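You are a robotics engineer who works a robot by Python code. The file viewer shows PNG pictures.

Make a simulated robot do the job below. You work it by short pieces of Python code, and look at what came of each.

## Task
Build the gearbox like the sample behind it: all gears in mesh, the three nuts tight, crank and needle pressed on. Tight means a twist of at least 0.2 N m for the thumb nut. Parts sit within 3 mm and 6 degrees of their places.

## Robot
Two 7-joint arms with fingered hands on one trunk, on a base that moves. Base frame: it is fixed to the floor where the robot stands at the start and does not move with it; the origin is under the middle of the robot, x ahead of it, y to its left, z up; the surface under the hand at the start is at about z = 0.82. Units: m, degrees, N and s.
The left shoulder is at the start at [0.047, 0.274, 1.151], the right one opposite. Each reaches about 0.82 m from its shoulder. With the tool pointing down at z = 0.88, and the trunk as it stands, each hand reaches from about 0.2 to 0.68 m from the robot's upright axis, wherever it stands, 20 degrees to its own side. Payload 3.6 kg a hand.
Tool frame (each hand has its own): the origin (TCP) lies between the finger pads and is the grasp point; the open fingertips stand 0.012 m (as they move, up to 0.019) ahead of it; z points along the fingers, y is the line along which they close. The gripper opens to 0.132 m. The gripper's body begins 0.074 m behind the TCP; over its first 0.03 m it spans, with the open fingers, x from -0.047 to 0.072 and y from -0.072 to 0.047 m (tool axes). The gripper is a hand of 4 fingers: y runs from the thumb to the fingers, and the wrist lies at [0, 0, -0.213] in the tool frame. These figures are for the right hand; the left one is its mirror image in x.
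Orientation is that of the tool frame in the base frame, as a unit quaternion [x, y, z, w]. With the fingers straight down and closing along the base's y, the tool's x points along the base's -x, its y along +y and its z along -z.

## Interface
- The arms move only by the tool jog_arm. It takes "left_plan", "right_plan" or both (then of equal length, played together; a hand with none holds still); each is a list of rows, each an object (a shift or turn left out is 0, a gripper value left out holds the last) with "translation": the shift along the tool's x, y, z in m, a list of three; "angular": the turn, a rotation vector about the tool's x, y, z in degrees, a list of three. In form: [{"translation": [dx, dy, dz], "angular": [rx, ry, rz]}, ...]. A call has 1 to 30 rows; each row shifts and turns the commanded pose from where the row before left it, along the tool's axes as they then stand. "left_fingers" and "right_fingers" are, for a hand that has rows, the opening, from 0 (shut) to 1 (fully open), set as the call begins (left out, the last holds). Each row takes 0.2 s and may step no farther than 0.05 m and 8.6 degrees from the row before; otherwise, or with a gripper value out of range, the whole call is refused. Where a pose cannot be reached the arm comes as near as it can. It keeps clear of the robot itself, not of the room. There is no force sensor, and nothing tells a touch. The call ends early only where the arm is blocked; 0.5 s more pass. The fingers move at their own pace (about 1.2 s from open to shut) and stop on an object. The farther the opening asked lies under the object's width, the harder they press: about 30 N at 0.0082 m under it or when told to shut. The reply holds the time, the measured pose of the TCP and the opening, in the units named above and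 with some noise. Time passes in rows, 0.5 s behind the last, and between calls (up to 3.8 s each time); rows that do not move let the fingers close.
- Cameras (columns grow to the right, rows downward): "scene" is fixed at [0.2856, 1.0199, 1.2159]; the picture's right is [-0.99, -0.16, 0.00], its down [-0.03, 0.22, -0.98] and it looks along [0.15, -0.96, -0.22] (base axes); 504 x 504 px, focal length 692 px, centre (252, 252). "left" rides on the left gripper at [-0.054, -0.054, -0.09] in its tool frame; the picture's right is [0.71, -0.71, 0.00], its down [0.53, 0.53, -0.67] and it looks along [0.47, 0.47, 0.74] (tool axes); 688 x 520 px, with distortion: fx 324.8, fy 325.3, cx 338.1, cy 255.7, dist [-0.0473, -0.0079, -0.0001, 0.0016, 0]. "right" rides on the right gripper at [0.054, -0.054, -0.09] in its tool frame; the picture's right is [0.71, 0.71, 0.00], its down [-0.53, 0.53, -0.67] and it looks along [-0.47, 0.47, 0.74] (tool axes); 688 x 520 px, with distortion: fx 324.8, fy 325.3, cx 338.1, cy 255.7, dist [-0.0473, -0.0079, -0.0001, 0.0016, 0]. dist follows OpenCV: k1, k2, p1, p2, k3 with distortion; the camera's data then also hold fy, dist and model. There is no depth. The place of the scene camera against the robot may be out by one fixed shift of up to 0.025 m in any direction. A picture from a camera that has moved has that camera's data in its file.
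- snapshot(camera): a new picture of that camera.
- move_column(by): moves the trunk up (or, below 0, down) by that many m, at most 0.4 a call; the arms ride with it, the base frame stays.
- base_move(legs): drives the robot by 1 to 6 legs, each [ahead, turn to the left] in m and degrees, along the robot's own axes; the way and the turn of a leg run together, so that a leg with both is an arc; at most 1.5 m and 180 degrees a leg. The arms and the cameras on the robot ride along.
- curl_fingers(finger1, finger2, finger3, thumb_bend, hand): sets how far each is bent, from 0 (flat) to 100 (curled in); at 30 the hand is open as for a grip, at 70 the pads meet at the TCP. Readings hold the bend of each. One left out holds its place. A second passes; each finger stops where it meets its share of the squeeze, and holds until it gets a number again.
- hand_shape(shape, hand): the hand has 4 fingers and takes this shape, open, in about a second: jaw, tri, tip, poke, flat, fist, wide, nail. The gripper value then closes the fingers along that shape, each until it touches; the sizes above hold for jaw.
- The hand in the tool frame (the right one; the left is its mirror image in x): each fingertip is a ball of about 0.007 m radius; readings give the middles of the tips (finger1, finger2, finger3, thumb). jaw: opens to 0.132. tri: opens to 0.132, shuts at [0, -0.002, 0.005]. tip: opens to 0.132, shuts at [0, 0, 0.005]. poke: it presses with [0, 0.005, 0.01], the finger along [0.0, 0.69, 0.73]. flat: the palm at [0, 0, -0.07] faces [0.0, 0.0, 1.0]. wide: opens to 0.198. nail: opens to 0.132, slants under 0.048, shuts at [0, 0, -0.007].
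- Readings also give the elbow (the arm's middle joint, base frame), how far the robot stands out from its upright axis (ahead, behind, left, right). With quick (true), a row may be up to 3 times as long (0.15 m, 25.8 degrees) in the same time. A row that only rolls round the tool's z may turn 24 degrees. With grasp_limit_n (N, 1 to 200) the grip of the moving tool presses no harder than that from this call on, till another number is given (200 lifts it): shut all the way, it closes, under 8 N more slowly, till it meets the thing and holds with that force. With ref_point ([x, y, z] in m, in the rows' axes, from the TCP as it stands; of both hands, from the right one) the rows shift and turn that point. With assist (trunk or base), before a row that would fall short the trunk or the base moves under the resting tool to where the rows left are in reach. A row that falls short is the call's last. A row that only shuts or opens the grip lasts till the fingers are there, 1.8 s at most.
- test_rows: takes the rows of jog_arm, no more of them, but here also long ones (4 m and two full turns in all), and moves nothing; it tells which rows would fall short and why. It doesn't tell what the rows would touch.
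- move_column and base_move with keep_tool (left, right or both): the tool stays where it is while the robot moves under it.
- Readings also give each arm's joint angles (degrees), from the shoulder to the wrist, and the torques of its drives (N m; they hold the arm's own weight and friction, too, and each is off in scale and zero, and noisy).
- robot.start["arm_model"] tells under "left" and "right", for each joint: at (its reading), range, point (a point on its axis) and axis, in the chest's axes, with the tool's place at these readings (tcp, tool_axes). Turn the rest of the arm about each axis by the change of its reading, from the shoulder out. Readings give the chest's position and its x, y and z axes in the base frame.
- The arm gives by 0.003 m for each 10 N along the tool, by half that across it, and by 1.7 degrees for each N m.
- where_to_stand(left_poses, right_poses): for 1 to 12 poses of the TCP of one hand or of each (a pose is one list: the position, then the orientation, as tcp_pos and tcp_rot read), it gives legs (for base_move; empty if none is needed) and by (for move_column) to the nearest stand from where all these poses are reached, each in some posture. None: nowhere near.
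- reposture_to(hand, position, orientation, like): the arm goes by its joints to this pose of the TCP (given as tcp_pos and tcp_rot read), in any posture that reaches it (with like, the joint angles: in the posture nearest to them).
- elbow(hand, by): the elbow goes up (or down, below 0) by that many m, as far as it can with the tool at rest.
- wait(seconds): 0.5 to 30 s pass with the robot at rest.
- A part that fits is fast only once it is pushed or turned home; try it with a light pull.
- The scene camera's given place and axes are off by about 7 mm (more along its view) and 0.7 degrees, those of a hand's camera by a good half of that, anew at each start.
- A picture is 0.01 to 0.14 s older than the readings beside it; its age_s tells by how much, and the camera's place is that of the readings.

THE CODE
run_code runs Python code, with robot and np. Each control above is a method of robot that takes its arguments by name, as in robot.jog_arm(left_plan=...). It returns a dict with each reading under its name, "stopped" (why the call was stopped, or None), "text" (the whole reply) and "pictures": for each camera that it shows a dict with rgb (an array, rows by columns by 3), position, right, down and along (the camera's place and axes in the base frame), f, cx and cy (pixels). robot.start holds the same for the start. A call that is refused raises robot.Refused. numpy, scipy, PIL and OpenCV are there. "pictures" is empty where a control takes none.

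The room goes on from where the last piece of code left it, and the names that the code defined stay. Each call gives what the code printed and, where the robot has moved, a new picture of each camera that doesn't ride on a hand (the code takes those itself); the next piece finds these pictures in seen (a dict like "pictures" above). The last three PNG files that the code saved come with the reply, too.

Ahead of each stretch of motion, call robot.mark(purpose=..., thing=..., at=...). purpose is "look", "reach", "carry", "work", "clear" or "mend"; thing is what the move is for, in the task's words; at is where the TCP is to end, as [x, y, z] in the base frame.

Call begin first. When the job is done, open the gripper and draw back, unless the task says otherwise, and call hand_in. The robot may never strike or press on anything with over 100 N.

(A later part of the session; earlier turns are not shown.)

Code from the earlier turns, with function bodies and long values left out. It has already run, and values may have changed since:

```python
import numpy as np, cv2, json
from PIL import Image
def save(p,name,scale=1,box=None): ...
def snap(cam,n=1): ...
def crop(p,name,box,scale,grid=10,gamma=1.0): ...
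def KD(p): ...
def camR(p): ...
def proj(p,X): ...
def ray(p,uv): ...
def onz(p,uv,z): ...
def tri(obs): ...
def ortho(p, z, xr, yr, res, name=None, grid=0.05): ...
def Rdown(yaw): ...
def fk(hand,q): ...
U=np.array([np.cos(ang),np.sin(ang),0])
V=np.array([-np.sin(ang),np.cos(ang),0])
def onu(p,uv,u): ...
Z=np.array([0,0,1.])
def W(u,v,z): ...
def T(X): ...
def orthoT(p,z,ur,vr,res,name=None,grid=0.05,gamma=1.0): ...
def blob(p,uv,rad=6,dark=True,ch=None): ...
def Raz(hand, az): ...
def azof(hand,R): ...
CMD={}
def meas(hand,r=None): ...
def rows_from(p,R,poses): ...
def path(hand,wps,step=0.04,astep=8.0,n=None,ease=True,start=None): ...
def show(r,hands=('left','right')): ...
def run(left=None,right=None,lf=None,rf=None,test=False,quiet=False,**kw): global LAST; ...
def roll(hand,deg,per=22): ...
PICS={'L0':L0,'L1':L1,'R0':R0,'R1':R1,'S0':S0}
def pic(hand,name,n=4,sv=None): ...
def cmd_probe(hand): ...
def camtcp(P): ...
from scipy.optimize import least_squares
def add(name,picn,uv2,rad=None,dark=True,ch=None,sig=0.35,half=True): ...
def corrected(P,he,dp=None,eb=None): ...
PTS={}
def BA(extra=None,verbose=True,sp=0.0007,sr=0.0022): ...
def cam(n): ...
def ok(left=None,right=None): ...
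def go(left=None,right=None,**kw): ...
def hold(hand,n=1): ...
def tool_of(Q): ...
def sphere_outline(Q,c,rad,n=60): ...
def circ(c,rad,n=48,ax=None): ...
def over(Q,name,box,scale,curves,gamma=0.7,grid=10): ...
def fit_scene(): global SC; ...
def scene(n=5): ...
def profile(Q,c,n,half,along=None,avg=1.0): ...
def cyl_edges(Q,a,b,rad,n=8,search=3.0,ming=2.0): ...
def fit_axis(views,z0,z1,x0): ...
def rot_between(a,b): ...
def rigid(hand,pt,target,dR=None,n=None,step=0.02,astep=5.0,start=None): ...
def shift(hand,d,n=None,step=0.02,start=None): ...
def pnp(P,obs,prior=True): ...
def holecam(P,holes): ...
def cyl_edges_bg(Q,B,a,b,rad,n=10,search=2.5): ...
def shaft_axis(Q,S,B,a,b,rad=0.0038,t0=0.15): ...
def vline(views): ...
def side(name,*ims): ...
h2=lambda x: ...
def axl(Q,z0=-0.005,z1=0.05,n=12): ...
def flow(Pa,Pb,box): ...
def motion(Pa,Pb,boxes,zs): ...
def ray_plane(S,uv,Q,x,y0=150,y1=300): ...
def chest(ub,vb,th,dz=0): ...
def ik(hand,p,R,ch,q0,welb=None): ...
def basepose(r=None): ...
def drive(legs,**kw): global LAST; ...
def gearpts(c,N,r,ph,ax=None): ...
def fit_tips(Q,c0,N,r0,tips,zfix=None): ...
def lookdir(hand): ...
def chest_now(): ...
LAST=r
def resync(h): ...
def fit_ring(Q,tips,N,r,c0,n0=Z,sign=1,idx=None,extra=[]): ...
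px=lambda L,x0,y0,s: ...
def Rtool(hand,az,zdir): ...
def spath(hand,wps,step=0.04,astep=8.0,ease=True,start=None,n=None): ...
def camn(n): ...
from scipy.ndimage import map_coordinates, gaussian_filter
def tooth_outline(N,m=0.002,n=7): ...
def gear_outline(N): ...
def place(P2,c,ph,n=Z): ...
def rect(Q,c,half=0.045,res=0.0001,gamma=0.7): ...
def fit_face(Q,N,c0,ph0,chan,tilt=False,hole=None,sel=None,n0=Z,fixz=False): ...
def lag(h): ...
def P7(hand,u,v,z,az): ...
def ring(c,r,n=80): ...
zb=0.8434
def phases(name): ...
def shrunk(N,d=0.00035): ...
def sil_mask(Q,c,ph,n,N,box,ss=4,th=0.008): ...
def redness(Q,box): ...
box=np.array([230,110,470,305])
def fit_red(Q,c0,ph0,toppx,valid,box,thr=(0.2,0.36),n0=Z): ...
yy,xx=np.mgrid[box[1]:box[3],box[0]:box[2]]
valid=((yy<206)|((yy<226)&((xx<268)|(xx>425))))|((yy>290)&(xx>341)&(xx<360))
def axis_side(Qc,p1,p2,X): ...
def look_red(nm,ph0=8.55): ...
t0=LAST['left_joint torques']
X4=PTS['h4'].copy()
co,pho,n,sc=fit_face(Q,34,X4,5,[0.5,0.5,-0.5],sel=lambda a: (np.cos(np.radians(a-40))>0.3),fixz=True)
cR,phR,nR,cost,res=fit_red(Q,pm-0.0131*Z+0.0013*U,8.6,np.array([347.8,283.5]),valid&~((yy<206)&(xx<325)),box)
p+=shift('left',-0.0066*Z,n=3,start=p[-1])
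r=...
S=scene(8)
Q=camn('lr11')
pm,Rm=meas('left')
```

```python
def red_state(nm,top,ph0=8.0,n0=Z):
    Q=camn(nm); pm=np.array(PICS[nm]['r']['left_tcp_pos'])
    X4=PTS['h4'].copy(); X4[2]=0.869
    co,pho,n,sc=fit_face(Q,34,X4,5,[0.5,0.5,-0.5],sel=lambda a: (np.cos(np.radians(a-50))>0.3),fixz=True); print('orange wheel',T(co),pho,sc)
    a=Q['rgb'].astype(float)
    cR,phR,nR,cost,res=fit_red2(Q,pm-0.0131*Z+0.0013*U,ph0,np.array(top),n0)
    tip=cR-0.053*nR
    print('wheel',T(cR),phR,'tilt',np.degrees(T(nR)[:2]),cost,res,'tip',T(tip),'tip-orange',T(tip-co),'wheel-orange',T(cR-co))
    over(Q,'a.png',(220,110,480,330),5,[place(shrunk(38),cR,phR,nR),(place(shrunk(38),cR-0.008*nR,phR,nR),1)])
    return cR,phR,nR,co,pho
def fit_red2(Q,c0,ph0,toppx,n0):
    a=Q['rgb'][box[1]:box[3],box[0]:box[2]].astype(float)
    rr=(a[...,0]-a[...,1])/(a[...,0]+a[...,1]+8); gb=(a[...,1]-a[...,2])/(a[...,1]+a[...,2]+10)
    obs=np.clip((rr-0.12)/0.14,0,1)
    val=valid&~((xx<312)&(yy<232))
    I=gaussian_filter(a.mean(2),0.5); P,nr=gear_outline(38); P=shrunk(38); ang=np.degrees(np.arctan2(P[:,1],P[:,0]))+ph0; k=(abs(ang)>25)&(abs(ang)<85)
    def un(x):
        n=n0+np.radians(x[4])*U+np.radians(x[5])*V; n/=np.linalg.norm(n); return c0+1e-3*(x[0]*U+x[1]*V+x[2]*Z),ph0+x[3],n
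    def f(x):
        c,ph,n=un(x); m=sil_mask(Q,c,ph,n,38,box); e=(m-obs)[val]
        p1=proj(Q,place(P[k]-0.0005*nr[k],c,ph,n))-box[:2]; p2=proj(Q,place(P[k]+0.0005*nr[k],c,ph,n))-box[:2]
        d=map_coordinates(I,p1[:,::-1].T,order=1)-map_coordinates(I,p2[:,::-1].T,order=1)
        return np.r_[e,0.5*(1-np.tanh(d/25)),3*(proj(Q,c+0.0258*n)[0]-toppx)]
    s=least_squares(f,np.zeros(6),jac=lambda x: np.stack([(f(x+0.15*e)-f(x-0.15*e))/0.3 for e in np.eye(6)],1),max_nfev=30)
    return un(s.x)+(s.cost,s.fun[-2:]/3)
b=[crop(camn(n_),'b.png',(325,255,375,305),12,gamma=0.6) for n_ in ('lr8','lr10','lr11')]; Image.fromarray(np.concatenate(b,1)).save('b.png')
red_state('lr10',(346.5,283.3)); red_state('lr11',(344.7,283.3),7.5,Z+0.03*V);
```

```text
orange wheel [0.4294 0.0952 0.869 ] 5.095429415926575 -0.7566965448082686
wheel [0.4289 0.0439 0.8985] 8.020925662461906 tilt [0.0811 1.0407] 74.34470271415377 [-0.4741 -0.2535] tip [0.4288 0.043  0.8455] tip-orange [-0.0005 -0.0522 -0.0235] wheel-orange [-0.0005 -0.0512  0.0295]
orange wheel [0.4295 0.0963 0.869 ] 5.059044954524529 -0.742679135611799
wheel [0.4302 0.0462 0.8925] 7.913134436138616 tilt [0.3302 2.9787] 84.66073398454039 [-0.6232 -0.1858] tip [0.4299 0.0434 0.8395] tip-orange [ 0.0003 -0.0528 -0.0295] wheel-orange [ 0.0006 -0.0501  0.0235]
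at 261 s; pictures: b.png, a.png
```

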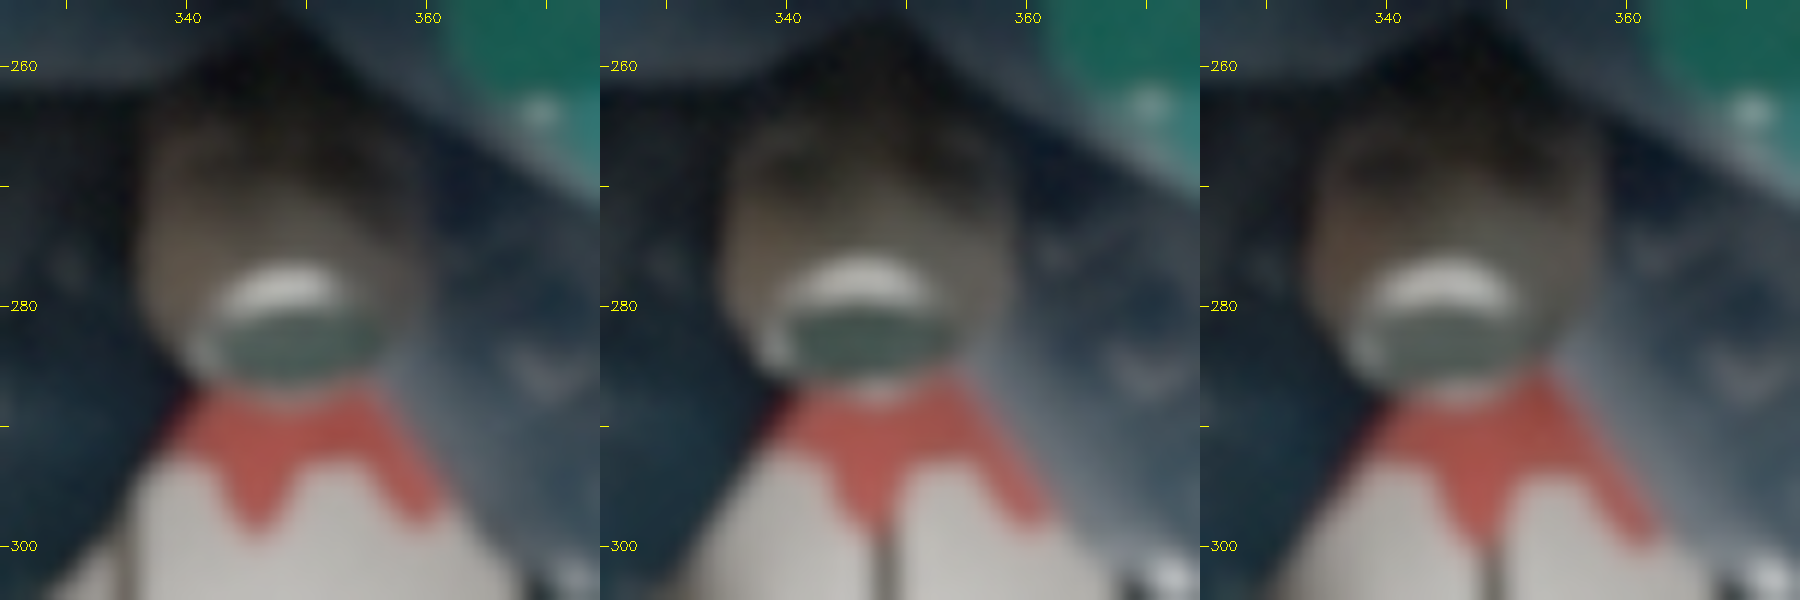

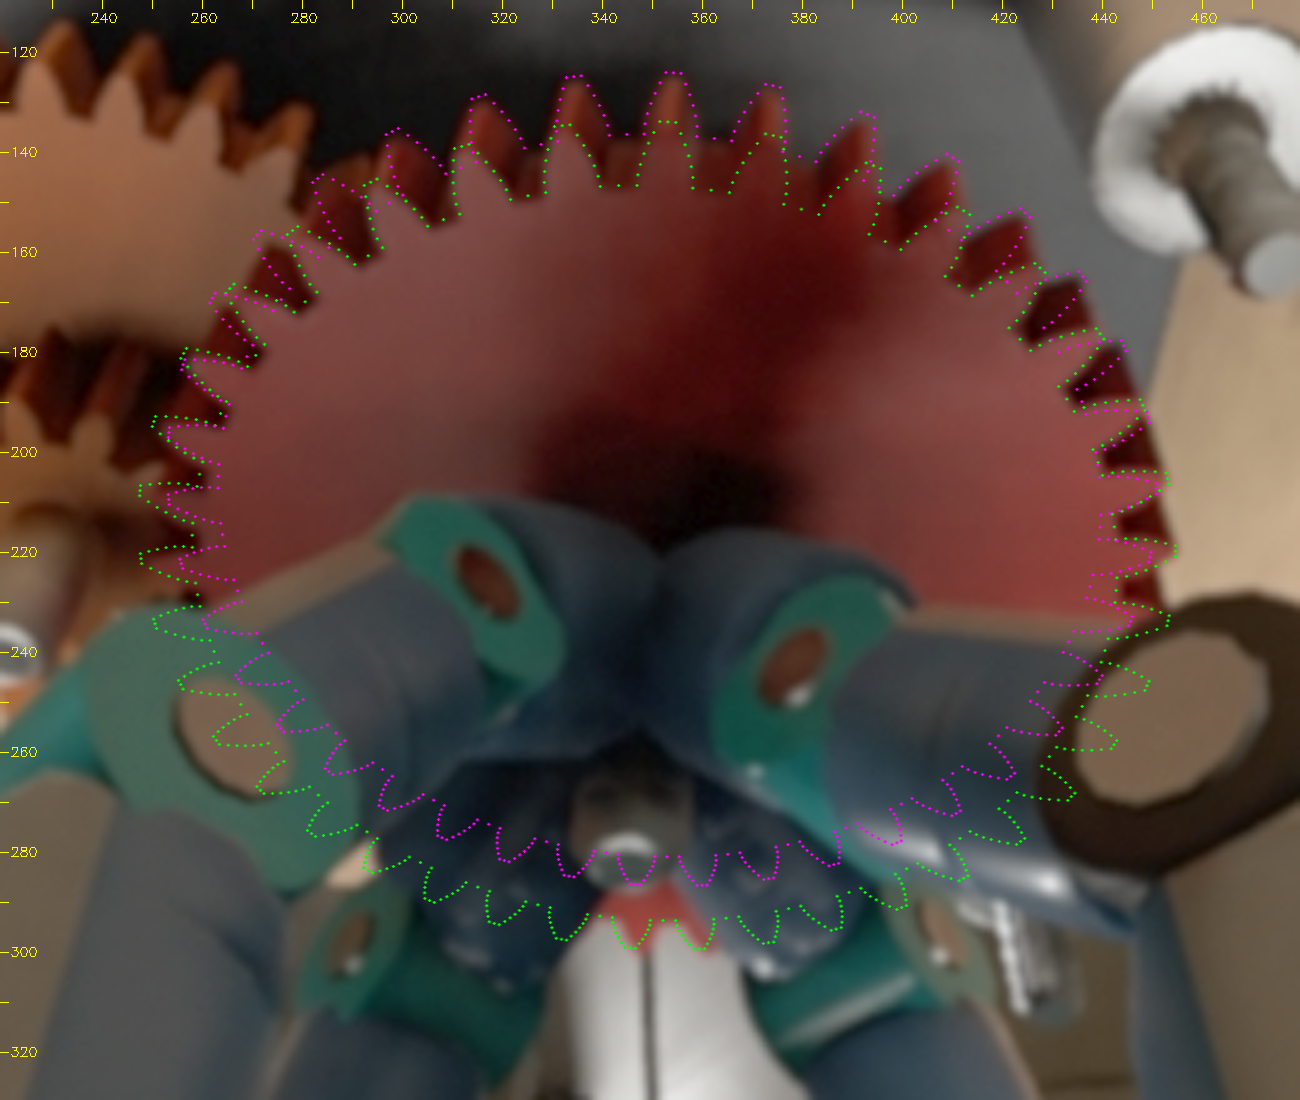

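```python
robot.mark(purpose='mend',thing='red output shaft',at=W(0.427,0.0447,0.891).tolist())
p0=CMD['left'][0]; tipc=p0-0.065*Z-0.002*U-0.003*V
n_=Z+np.radians(1.6)*U+np.radians(3.0)*V; n_/=np.linalg.norm(n_)
p=shift('left',0.003*Z,n=1); p+=rigid('left',tipc+0.003*Z,tipc+0.0055*Z,rot_between(n_,Z),n=2,start=p[-1])
r=go(p); print(lag('left'),r['left_joint torques'])
pic('left','lr12',n=4); S=scene(10); Q=camn('lr12')
ax=W(0.4274,0.0447,0)
over(S,'b.png',(260,275,325,325),18,[(ax+np.linspace(zb,zb+0.08,17)[:,None]*Z,2),(ring(ax+(zb+0.057)*Z,0.0397),0)]); crop(Q,'c.png',(325,255,375,305),12,gamma=0.6);
```

```text
left T [0.4245 0.0399 0.9085] cmd [0.429 0.041 0.911] az 174.5 tilt [0.39 4.38] w 0.0072 q [123.7, 26.2, -111.8, 113.4, -67.9, 52.0, 35.8] elb [0.362 0.238 1.308]
["left joints allow a turn about the tool's z of: [210.0, -160.0]"]
-2.498412855800547 [9.61, 5.63, 3.55, -0.8, -0.02, 0.09, 0.2]
at 262 s; pictures: scene, b.png, c.png
```

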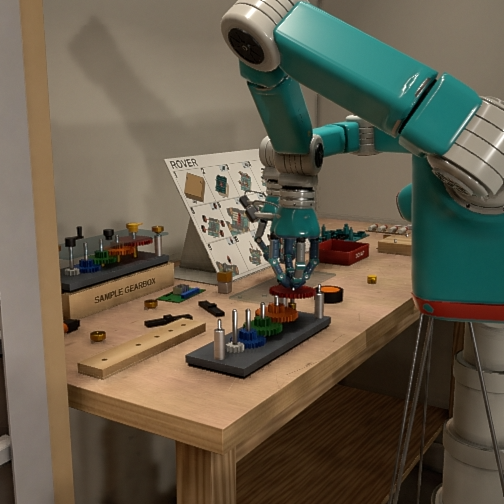

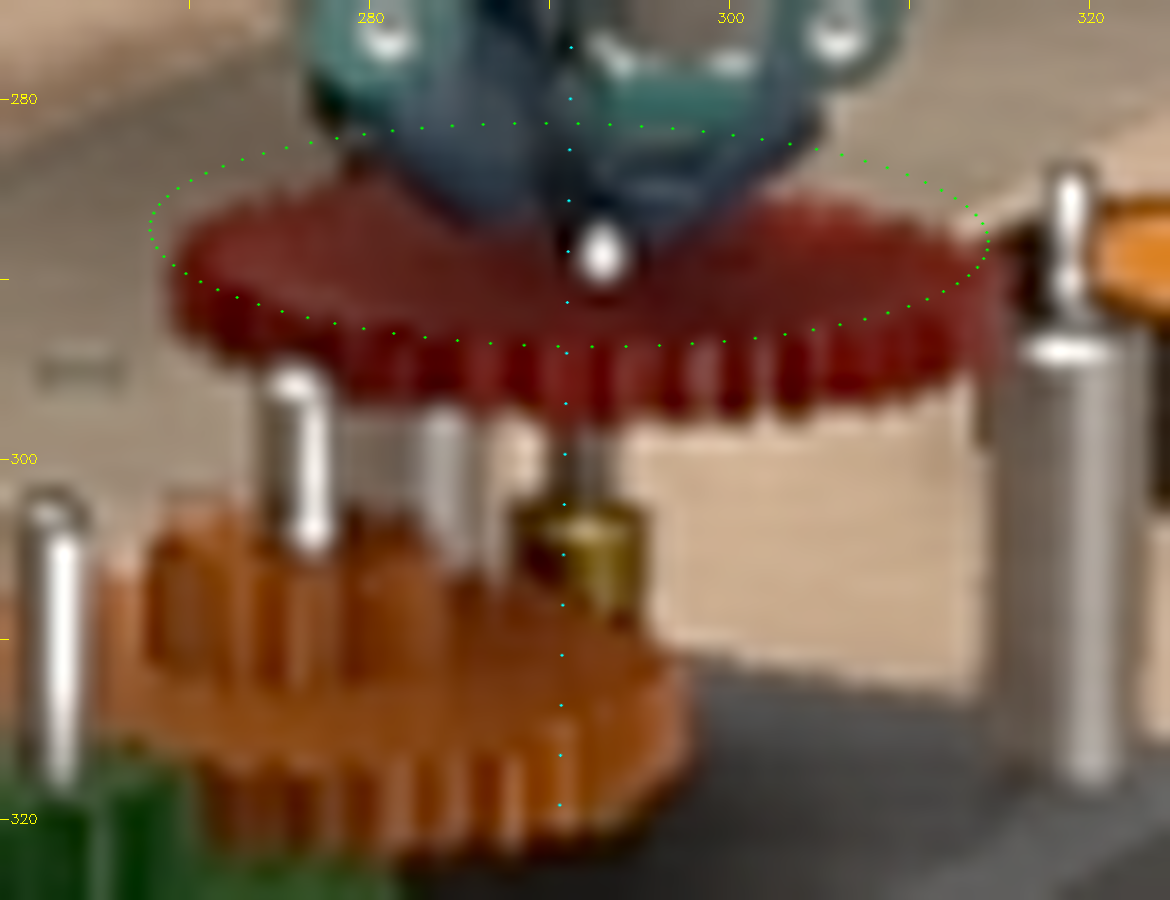

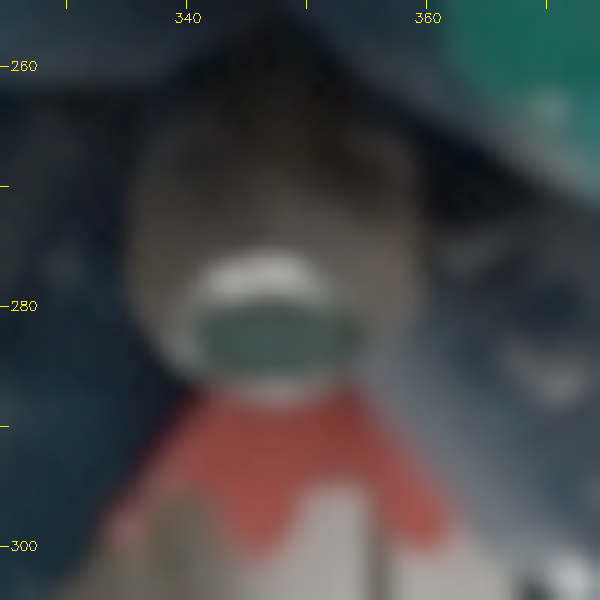

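```python
cR,phR,nR,co,pho=red_state('lr12',(346.8,283.3),8,Z-0.03*V)
def fit_red_scene(S,c0,n0,ymax=300):
    bx=np.array([262,270,322,310]); a=S['rgb'][bx[1]:bx[3],bx[0]:bx[2]].astype(float)
    rr=(a[...,0]-a[...,1])/(a[...,0]+a[...,1]+8); obs=np.clip((rr-0.10)/0.35,0,1)
    y_,x_=np.mgrid[bx[1]:bx[3],bx[0]:bx[2]]; pc=proj(S,c0)[0]
    val=(y_<ymax)&~((abs(x_-pc[0]+1)<14.5)&(y_<pc[1]+2))&~((abs(x_-276)<3.5)&(y_>293))&(x_<314)
    def un(x):
        n=n0+np.radians(x[2])*U+np.radians(x[3])*V; n/=np.linalg.norm(n); return c0+1e-3*(x[0]*S['right']+x[1]*Z),n
    def f(x):
        c,n=un(x); m=sil_mask(S,c,8,n,38,bx,ss=8); return (m*x[4]-obs)[val]
    s=least_squares(f,[0,0,0,0,1.],jac=lambda x: np.stack([(f(x+0.2*e)-f(x-0.2*e))/0.4 for e in np.eye(5)],1),max_nfev=30)
    c,n=un(s.x); return c,n,s.cost
cs,ns,cost=fit_red_scene(S,W(0.426,0.042,0.898),nR); print(T(cs),np.degrees(T(ns)[:2]),cost,'tip px',proj(S,cs-0.053*ns),'lvl30 px',proj(S,cs-(cs[2]-zb-0.03)*ns),'nominal',proj(S,[ax+zb*Z,ax+(zb+0.03)*Z]))
over(S,'b.png',(260,275,325,325),18,[(place(ring(0*Z,0.0397)@np.stack([U,V],1),cs,0,ns),0),(place(ring(0*Z,0.0397)@np.stack([U,V],1),cs-0.008*ns,0,ns),2)]);
```

```text
orange wheel [0.4302 0.095  0.869 ] 4.980195649170908 -0.788336710798434
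wheel [0.4286 0.0438 0.8964] -1.63454998859312 tilt [-0.2586 -3.1292] 78.99210633217096 [-0.4818 -0.2531] tip [0.4288 0.0467 0.8435] tip-orange [-0.0014 -0.0483 -0.0255] wheel-orange [-0.0016 -0.0512  0.0274]
[0.427  0.0426 0.8977] [ 1.121 -3.853] 2.7099714290876777 tip px [[290.9263 318.8006]] lvl30 px [[291.418  302.5124]] nominal [[290.5961 319.2231]
 [290.8505 302.5325]]
at 262 s; pictures: a.png, b.png
```

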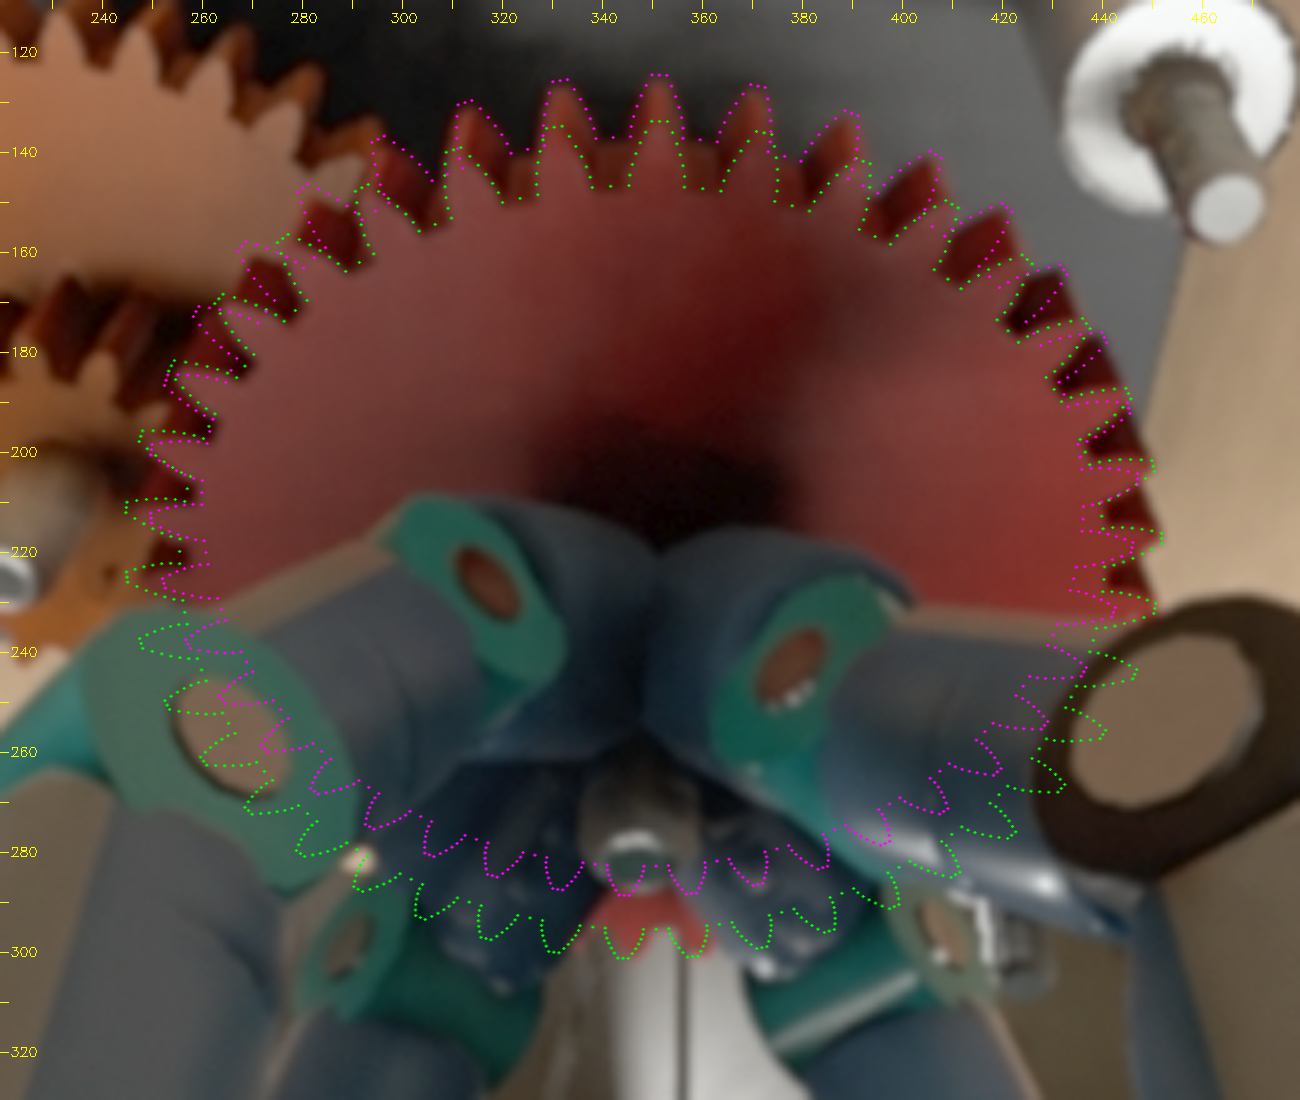

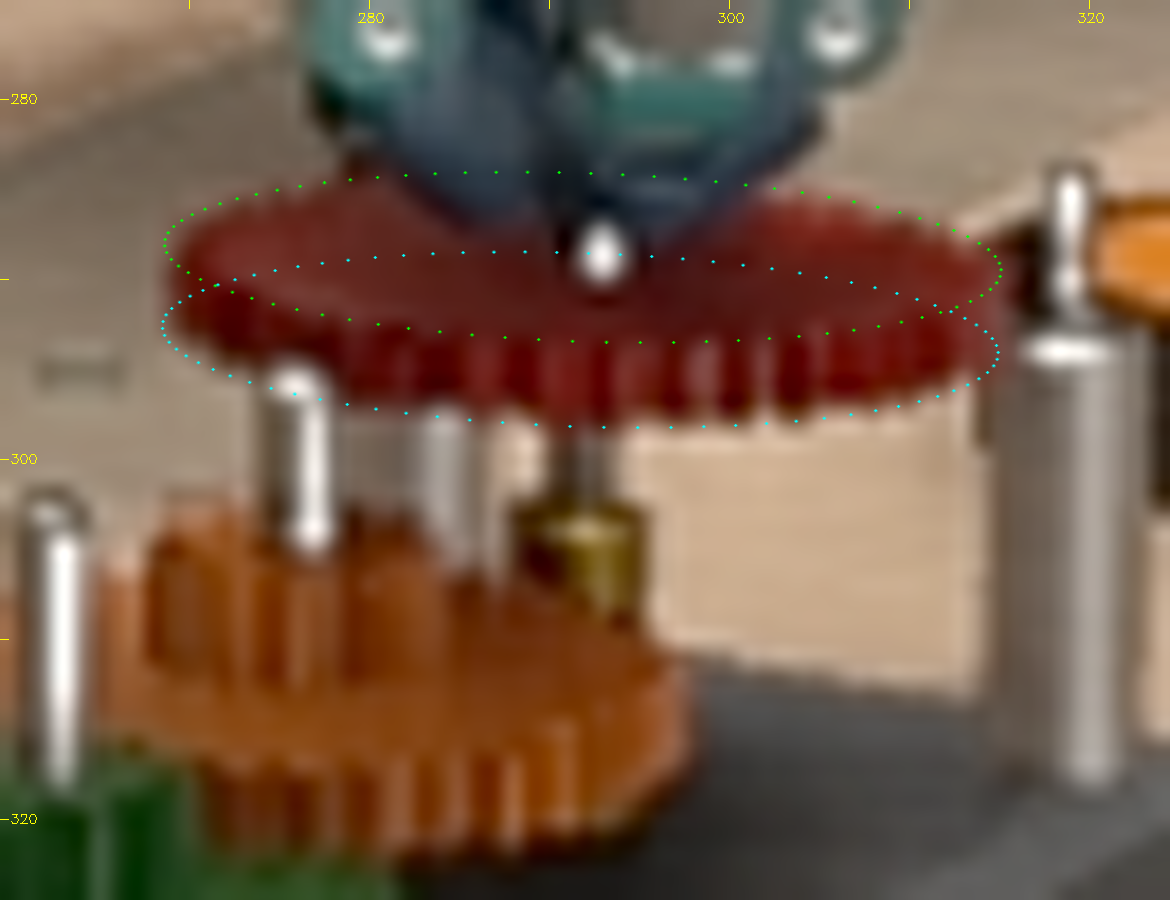

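```python
p0,R0=CMD['left']; tipc=p0+0.065*R0.apply([0,0,1.])
n_=Z+np.radians(-2.4)*V; n_/=np.linalg.norm(n_)
p=rigid('left',tipc,tipc+0.0012*U-0.0009*V,rot_between(n_,Z),n=2)
r=go(p); print(lag('left'),r['left_joint torques'])
pic('left','lr13',n=4); S=scene(10); Q=camn('lr13')
cs,ns,cost=fit_red_scene(S,W(0.427,0.044,0.898),Z); print(T(cs),np.degrees(T(ns)[:2]),cost,'tip px',proj(S,cs-0.053*ns),'wheel px',proj(S,cs),'nominal',proj(S,[ax+zb*Z,ax+(zb+0.054)*Z]))
over(S,'b.png',(260,275,325,325),18,[(ax+np.linspace(zb,zb+0.08,17)[:,None]*Z,2)]); crop(Q,'c.png',(325,255,375,305),12,gamma=0.6);
cR,phR,nR,co,pho=red_state('lr13',(346.8,283.3),8,Z)
```

```text
left T [0.4263 0.0436 0.9092] cmd [0.4302 0.0428 0.9112] az 177.0 tilt [0.38 2.32] w 0.0073 q [122.9, 28.0, -111.8, 114.3, -68.5, 50.4, 35.2] elb [0.359 0.25  1.304]
["left joints allow a turn about the tool's z of: [210.0, -180.0]"]
-1.9548630489872876 [9.57, 5.38, 3.7, -0.71, 0.0, 0.11, 0.16]
[0.4272 0.0441 0.8984] [ 0.4193 -1.7749] 2.5365085030105754 tip px [[290.6003 318.3208]] wheel px [[291.3093 288.4241]] nominal [[290.5961 319.2231]
 [291.0561 289.0476]]
orange wheel [0.4297 0.0945 0.869 ] 4.966224143960712 -0.7839768738968802
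wheel [0.429  0.0439 0.896 ] 8.283024003163678 tilt [-0.7283 -0.4663] 73.87599881363785 [-0.3482 -0.2606] tip [0.4297 0.0444 0.843 ] tip-orange [ 0.     -0.0501 -0.026 ] wheel-orange [-0.0007 -0.0506  0.027 ]
at 263 s; pictures: scene, b.png, c.png, a.png
```

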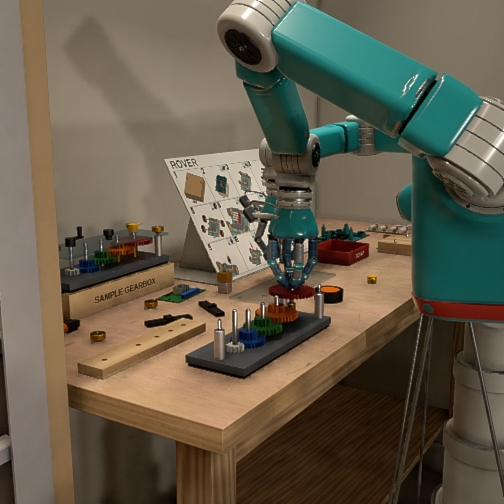

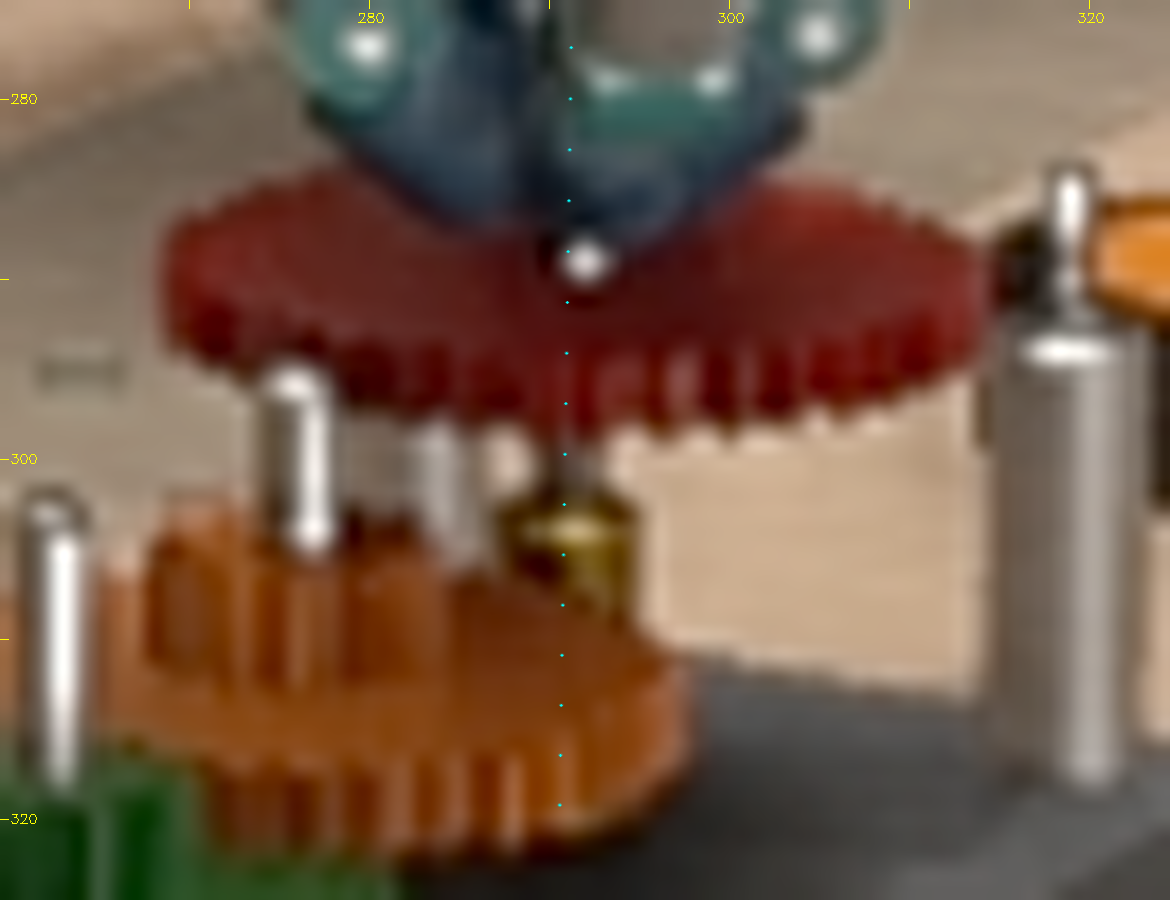

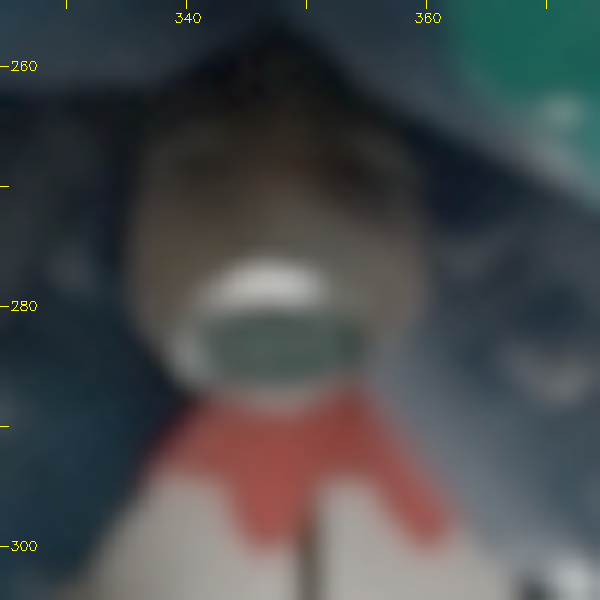

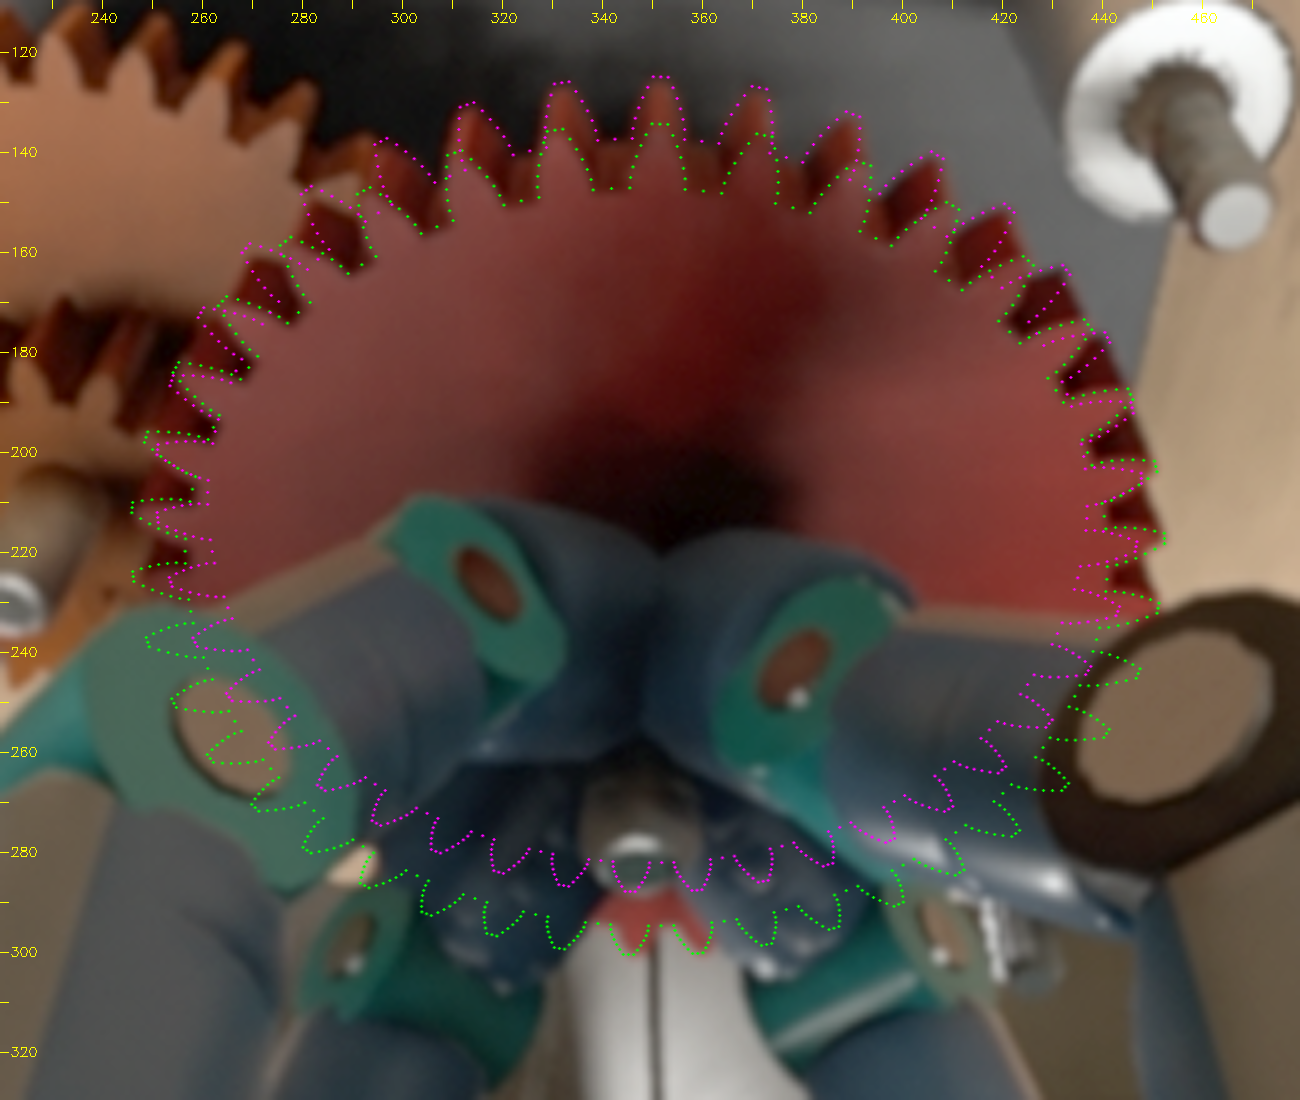

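```python
robot.mark(purpose='carry',thing='red output shaft',at=W(0.4265,0.0437,0.891).tolist())
r=go(shift('left',-0.0075*Z,n=3)); print(lag('left'),r['left_joint torques'])
S=scene(6); cs,ns,cost=fit_red_scene(S,W(0.427,0.044,0.891),Z,ymax=301); print(T(cs),np.degrees(T(ns)[:2]),cost)
if lag('left')<-1.9 and np.degrees(np.linalg.norm(T(ns)[:2]))<3:
    r=go(shift('left',-0.0045*Z,n=2)); print(lag('left'),r['left_joint torques'])
pic('left','lr14',n=4); S=scene(10); Q=camn('lr14')
over(S,'b.png',(260,275,325,325),18,[(ax+np.linspace(zb,zb+0.08,17)[:,None]*Z,2),(ring(ax+(zb+0.040)*Z,0.0397),0)]); crop(Q,'a.png',(140,100,480,330),4,gamma=0.6);
```

```text
left T [0.4277 0.0426 0.9007] cmd [0.4302 0.0428 0.9037] az 177.0 tilt [0.38 2.32] w 0.0066 q [122.2, 27.2, -112.4, 113.9, -69.4, 49.8, 35.7] elb [0.364 0.245 1.3  ]
["left joints allow a turn about the tool's z of: [210.0, -170.0]"]
-2.9548630489873995 [10.16, 5.21, 3.64, -0.84, -0.03, 0.11, 0.2]
[0.4273 0.0442 0.8904] [-0.0668 -1.9853] 1.0291603542277505
left T [0.4261 0.0422 0.8967] cmd [0.4302 0.0428 0.8992] az 177.0 tilt [0.38 2.32] w 0.007 q [121.9, 26.8, -112.7, 113.9, -70.0, 49.3, 36.2] elb [0.364 0.245 1.3  ]
["left joints allow a turn about the tool's z of: [210.0, -170.0]"]
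-2.4548630489873435 [9.49, 4.83, 3.83, -0.95, -0.01, 0.11, 0.2]
at 265 s; pictures: scene, b.png, a.png
```

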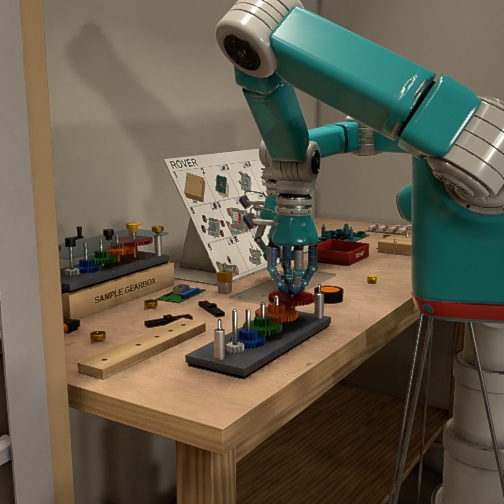

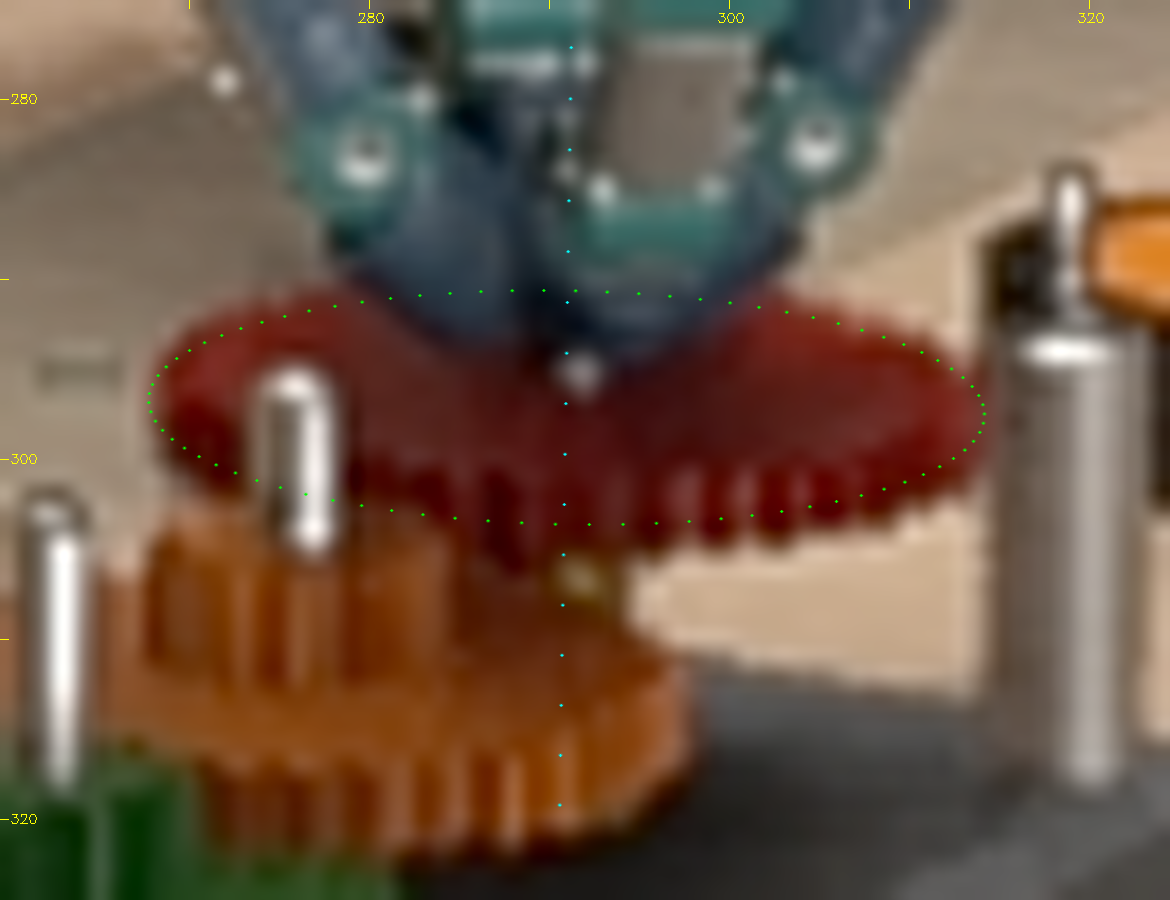

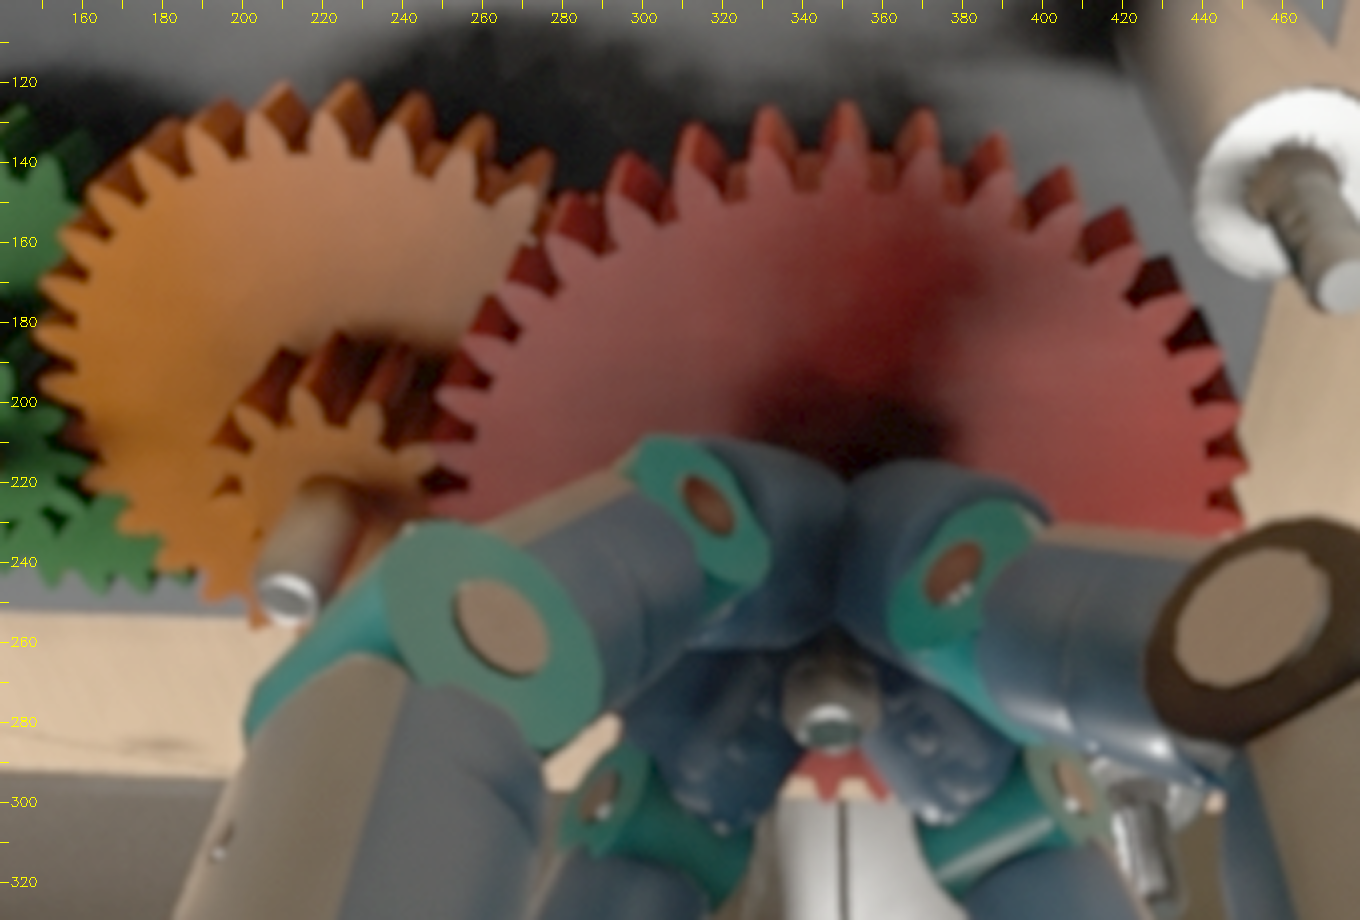

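```python
r=go(shift('left',-0.0048*Z+0.0005*V,n=2)); print(lag('left'),r['left_joint torques'])
robot.mark(purpose='clear',thing='red output shaft',at=W(0.46,0.07,0.955).tolist())
a0=azof('left',CMD['left'][1]); p0=CMD['left'][0]
p=hold('left',1)+spath('left',[(p0+0.036*Z,CMD['left'][1]),(W(0.465,0.075,0.955),Raz('left',180)),(W(0.60,0.22,0.94),Raz('left',180)),(W(0.655,0.257,0.91),Raz('left',180))],step=0.036)
print(len(p),[T(x[0]).round(3).tolist() for x in p]); assert ok(p)
r=run(p[:4],lf=0.036/0.132)
pic('left','lr15',n=5,sv='l.png')
robot.mark(purpose='reach',thing='thumb nut',at=W(0.655,0.257,0.91).tolist())
r=run(p[4:])
S=scene(10); over(S,'b.png',(205,270,335,365),10,[(ring(ax+(zb+0.038)*Z,0.0397),0)]); pic('left','ln0',n=4,sv='l2.png')
```

```text
left T [0.4264 0.0422 0.8912] cmd [0.4302 0.0433 0.8944] az 177.0 tilt [0.38 2.32] w 0.0071 q [121.4, 26.4, -113.1, 113.7, -70.7, 48.8, 36.5] elb [0.368 0.243 1.299]
["left joints allow a turn about the tool's z of: [210.0, -160.0]"]
-3.1548630489873775 [9.65, 5.57, 3.21, -0.51, -0.02, 0.11, 0.17]
13 [[0.43, 0.043, 0.894], [0.43, 0.043, 0.913], [0.437, 0.049, 0.942], [0.46, 0.07, 0.954], [0.483, 0.093, 0.955], [0.505, 0.118, 0.954], [0.526, 0.144, 0.952], [0.547, 0.169, 0.949], [0.57, 0.193, 0.945], [0.594, 0.215, 0.941], [0.619, 0.234, 0.933], [0.644, 0.25, 0.917], [0.655, 0.257, 0.91]]
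left T [0.456  0.0702 0.9512] cmd [0.4595 0.0698 0.9543] az 179.4 tilt [0.1  0.06] w 0.0362 q [122.8, 36.2, -109.5, 110.9, -62.8, 56.0, 23.6] elb [0.344 0.289 1.318]
["left joints allow a turn about the tool's z of: [200.0, -200.0]"]
left T [0.6534 0.2557 0.9074] cmd [0.655 0.257 0.91 ] az 179.8 tilt [-0.64 -0.28] w 0.0362 q [99.8, 32.9, -108.4, 51.8, -58.9, 73.2, -28.0] elb [0.379 0.318 1.195]
["left joints allow a turn about the tool's z of: [140.0, -210.0]"]
at 270 s; pictures: scene, l.png, b.png, l2.png
```

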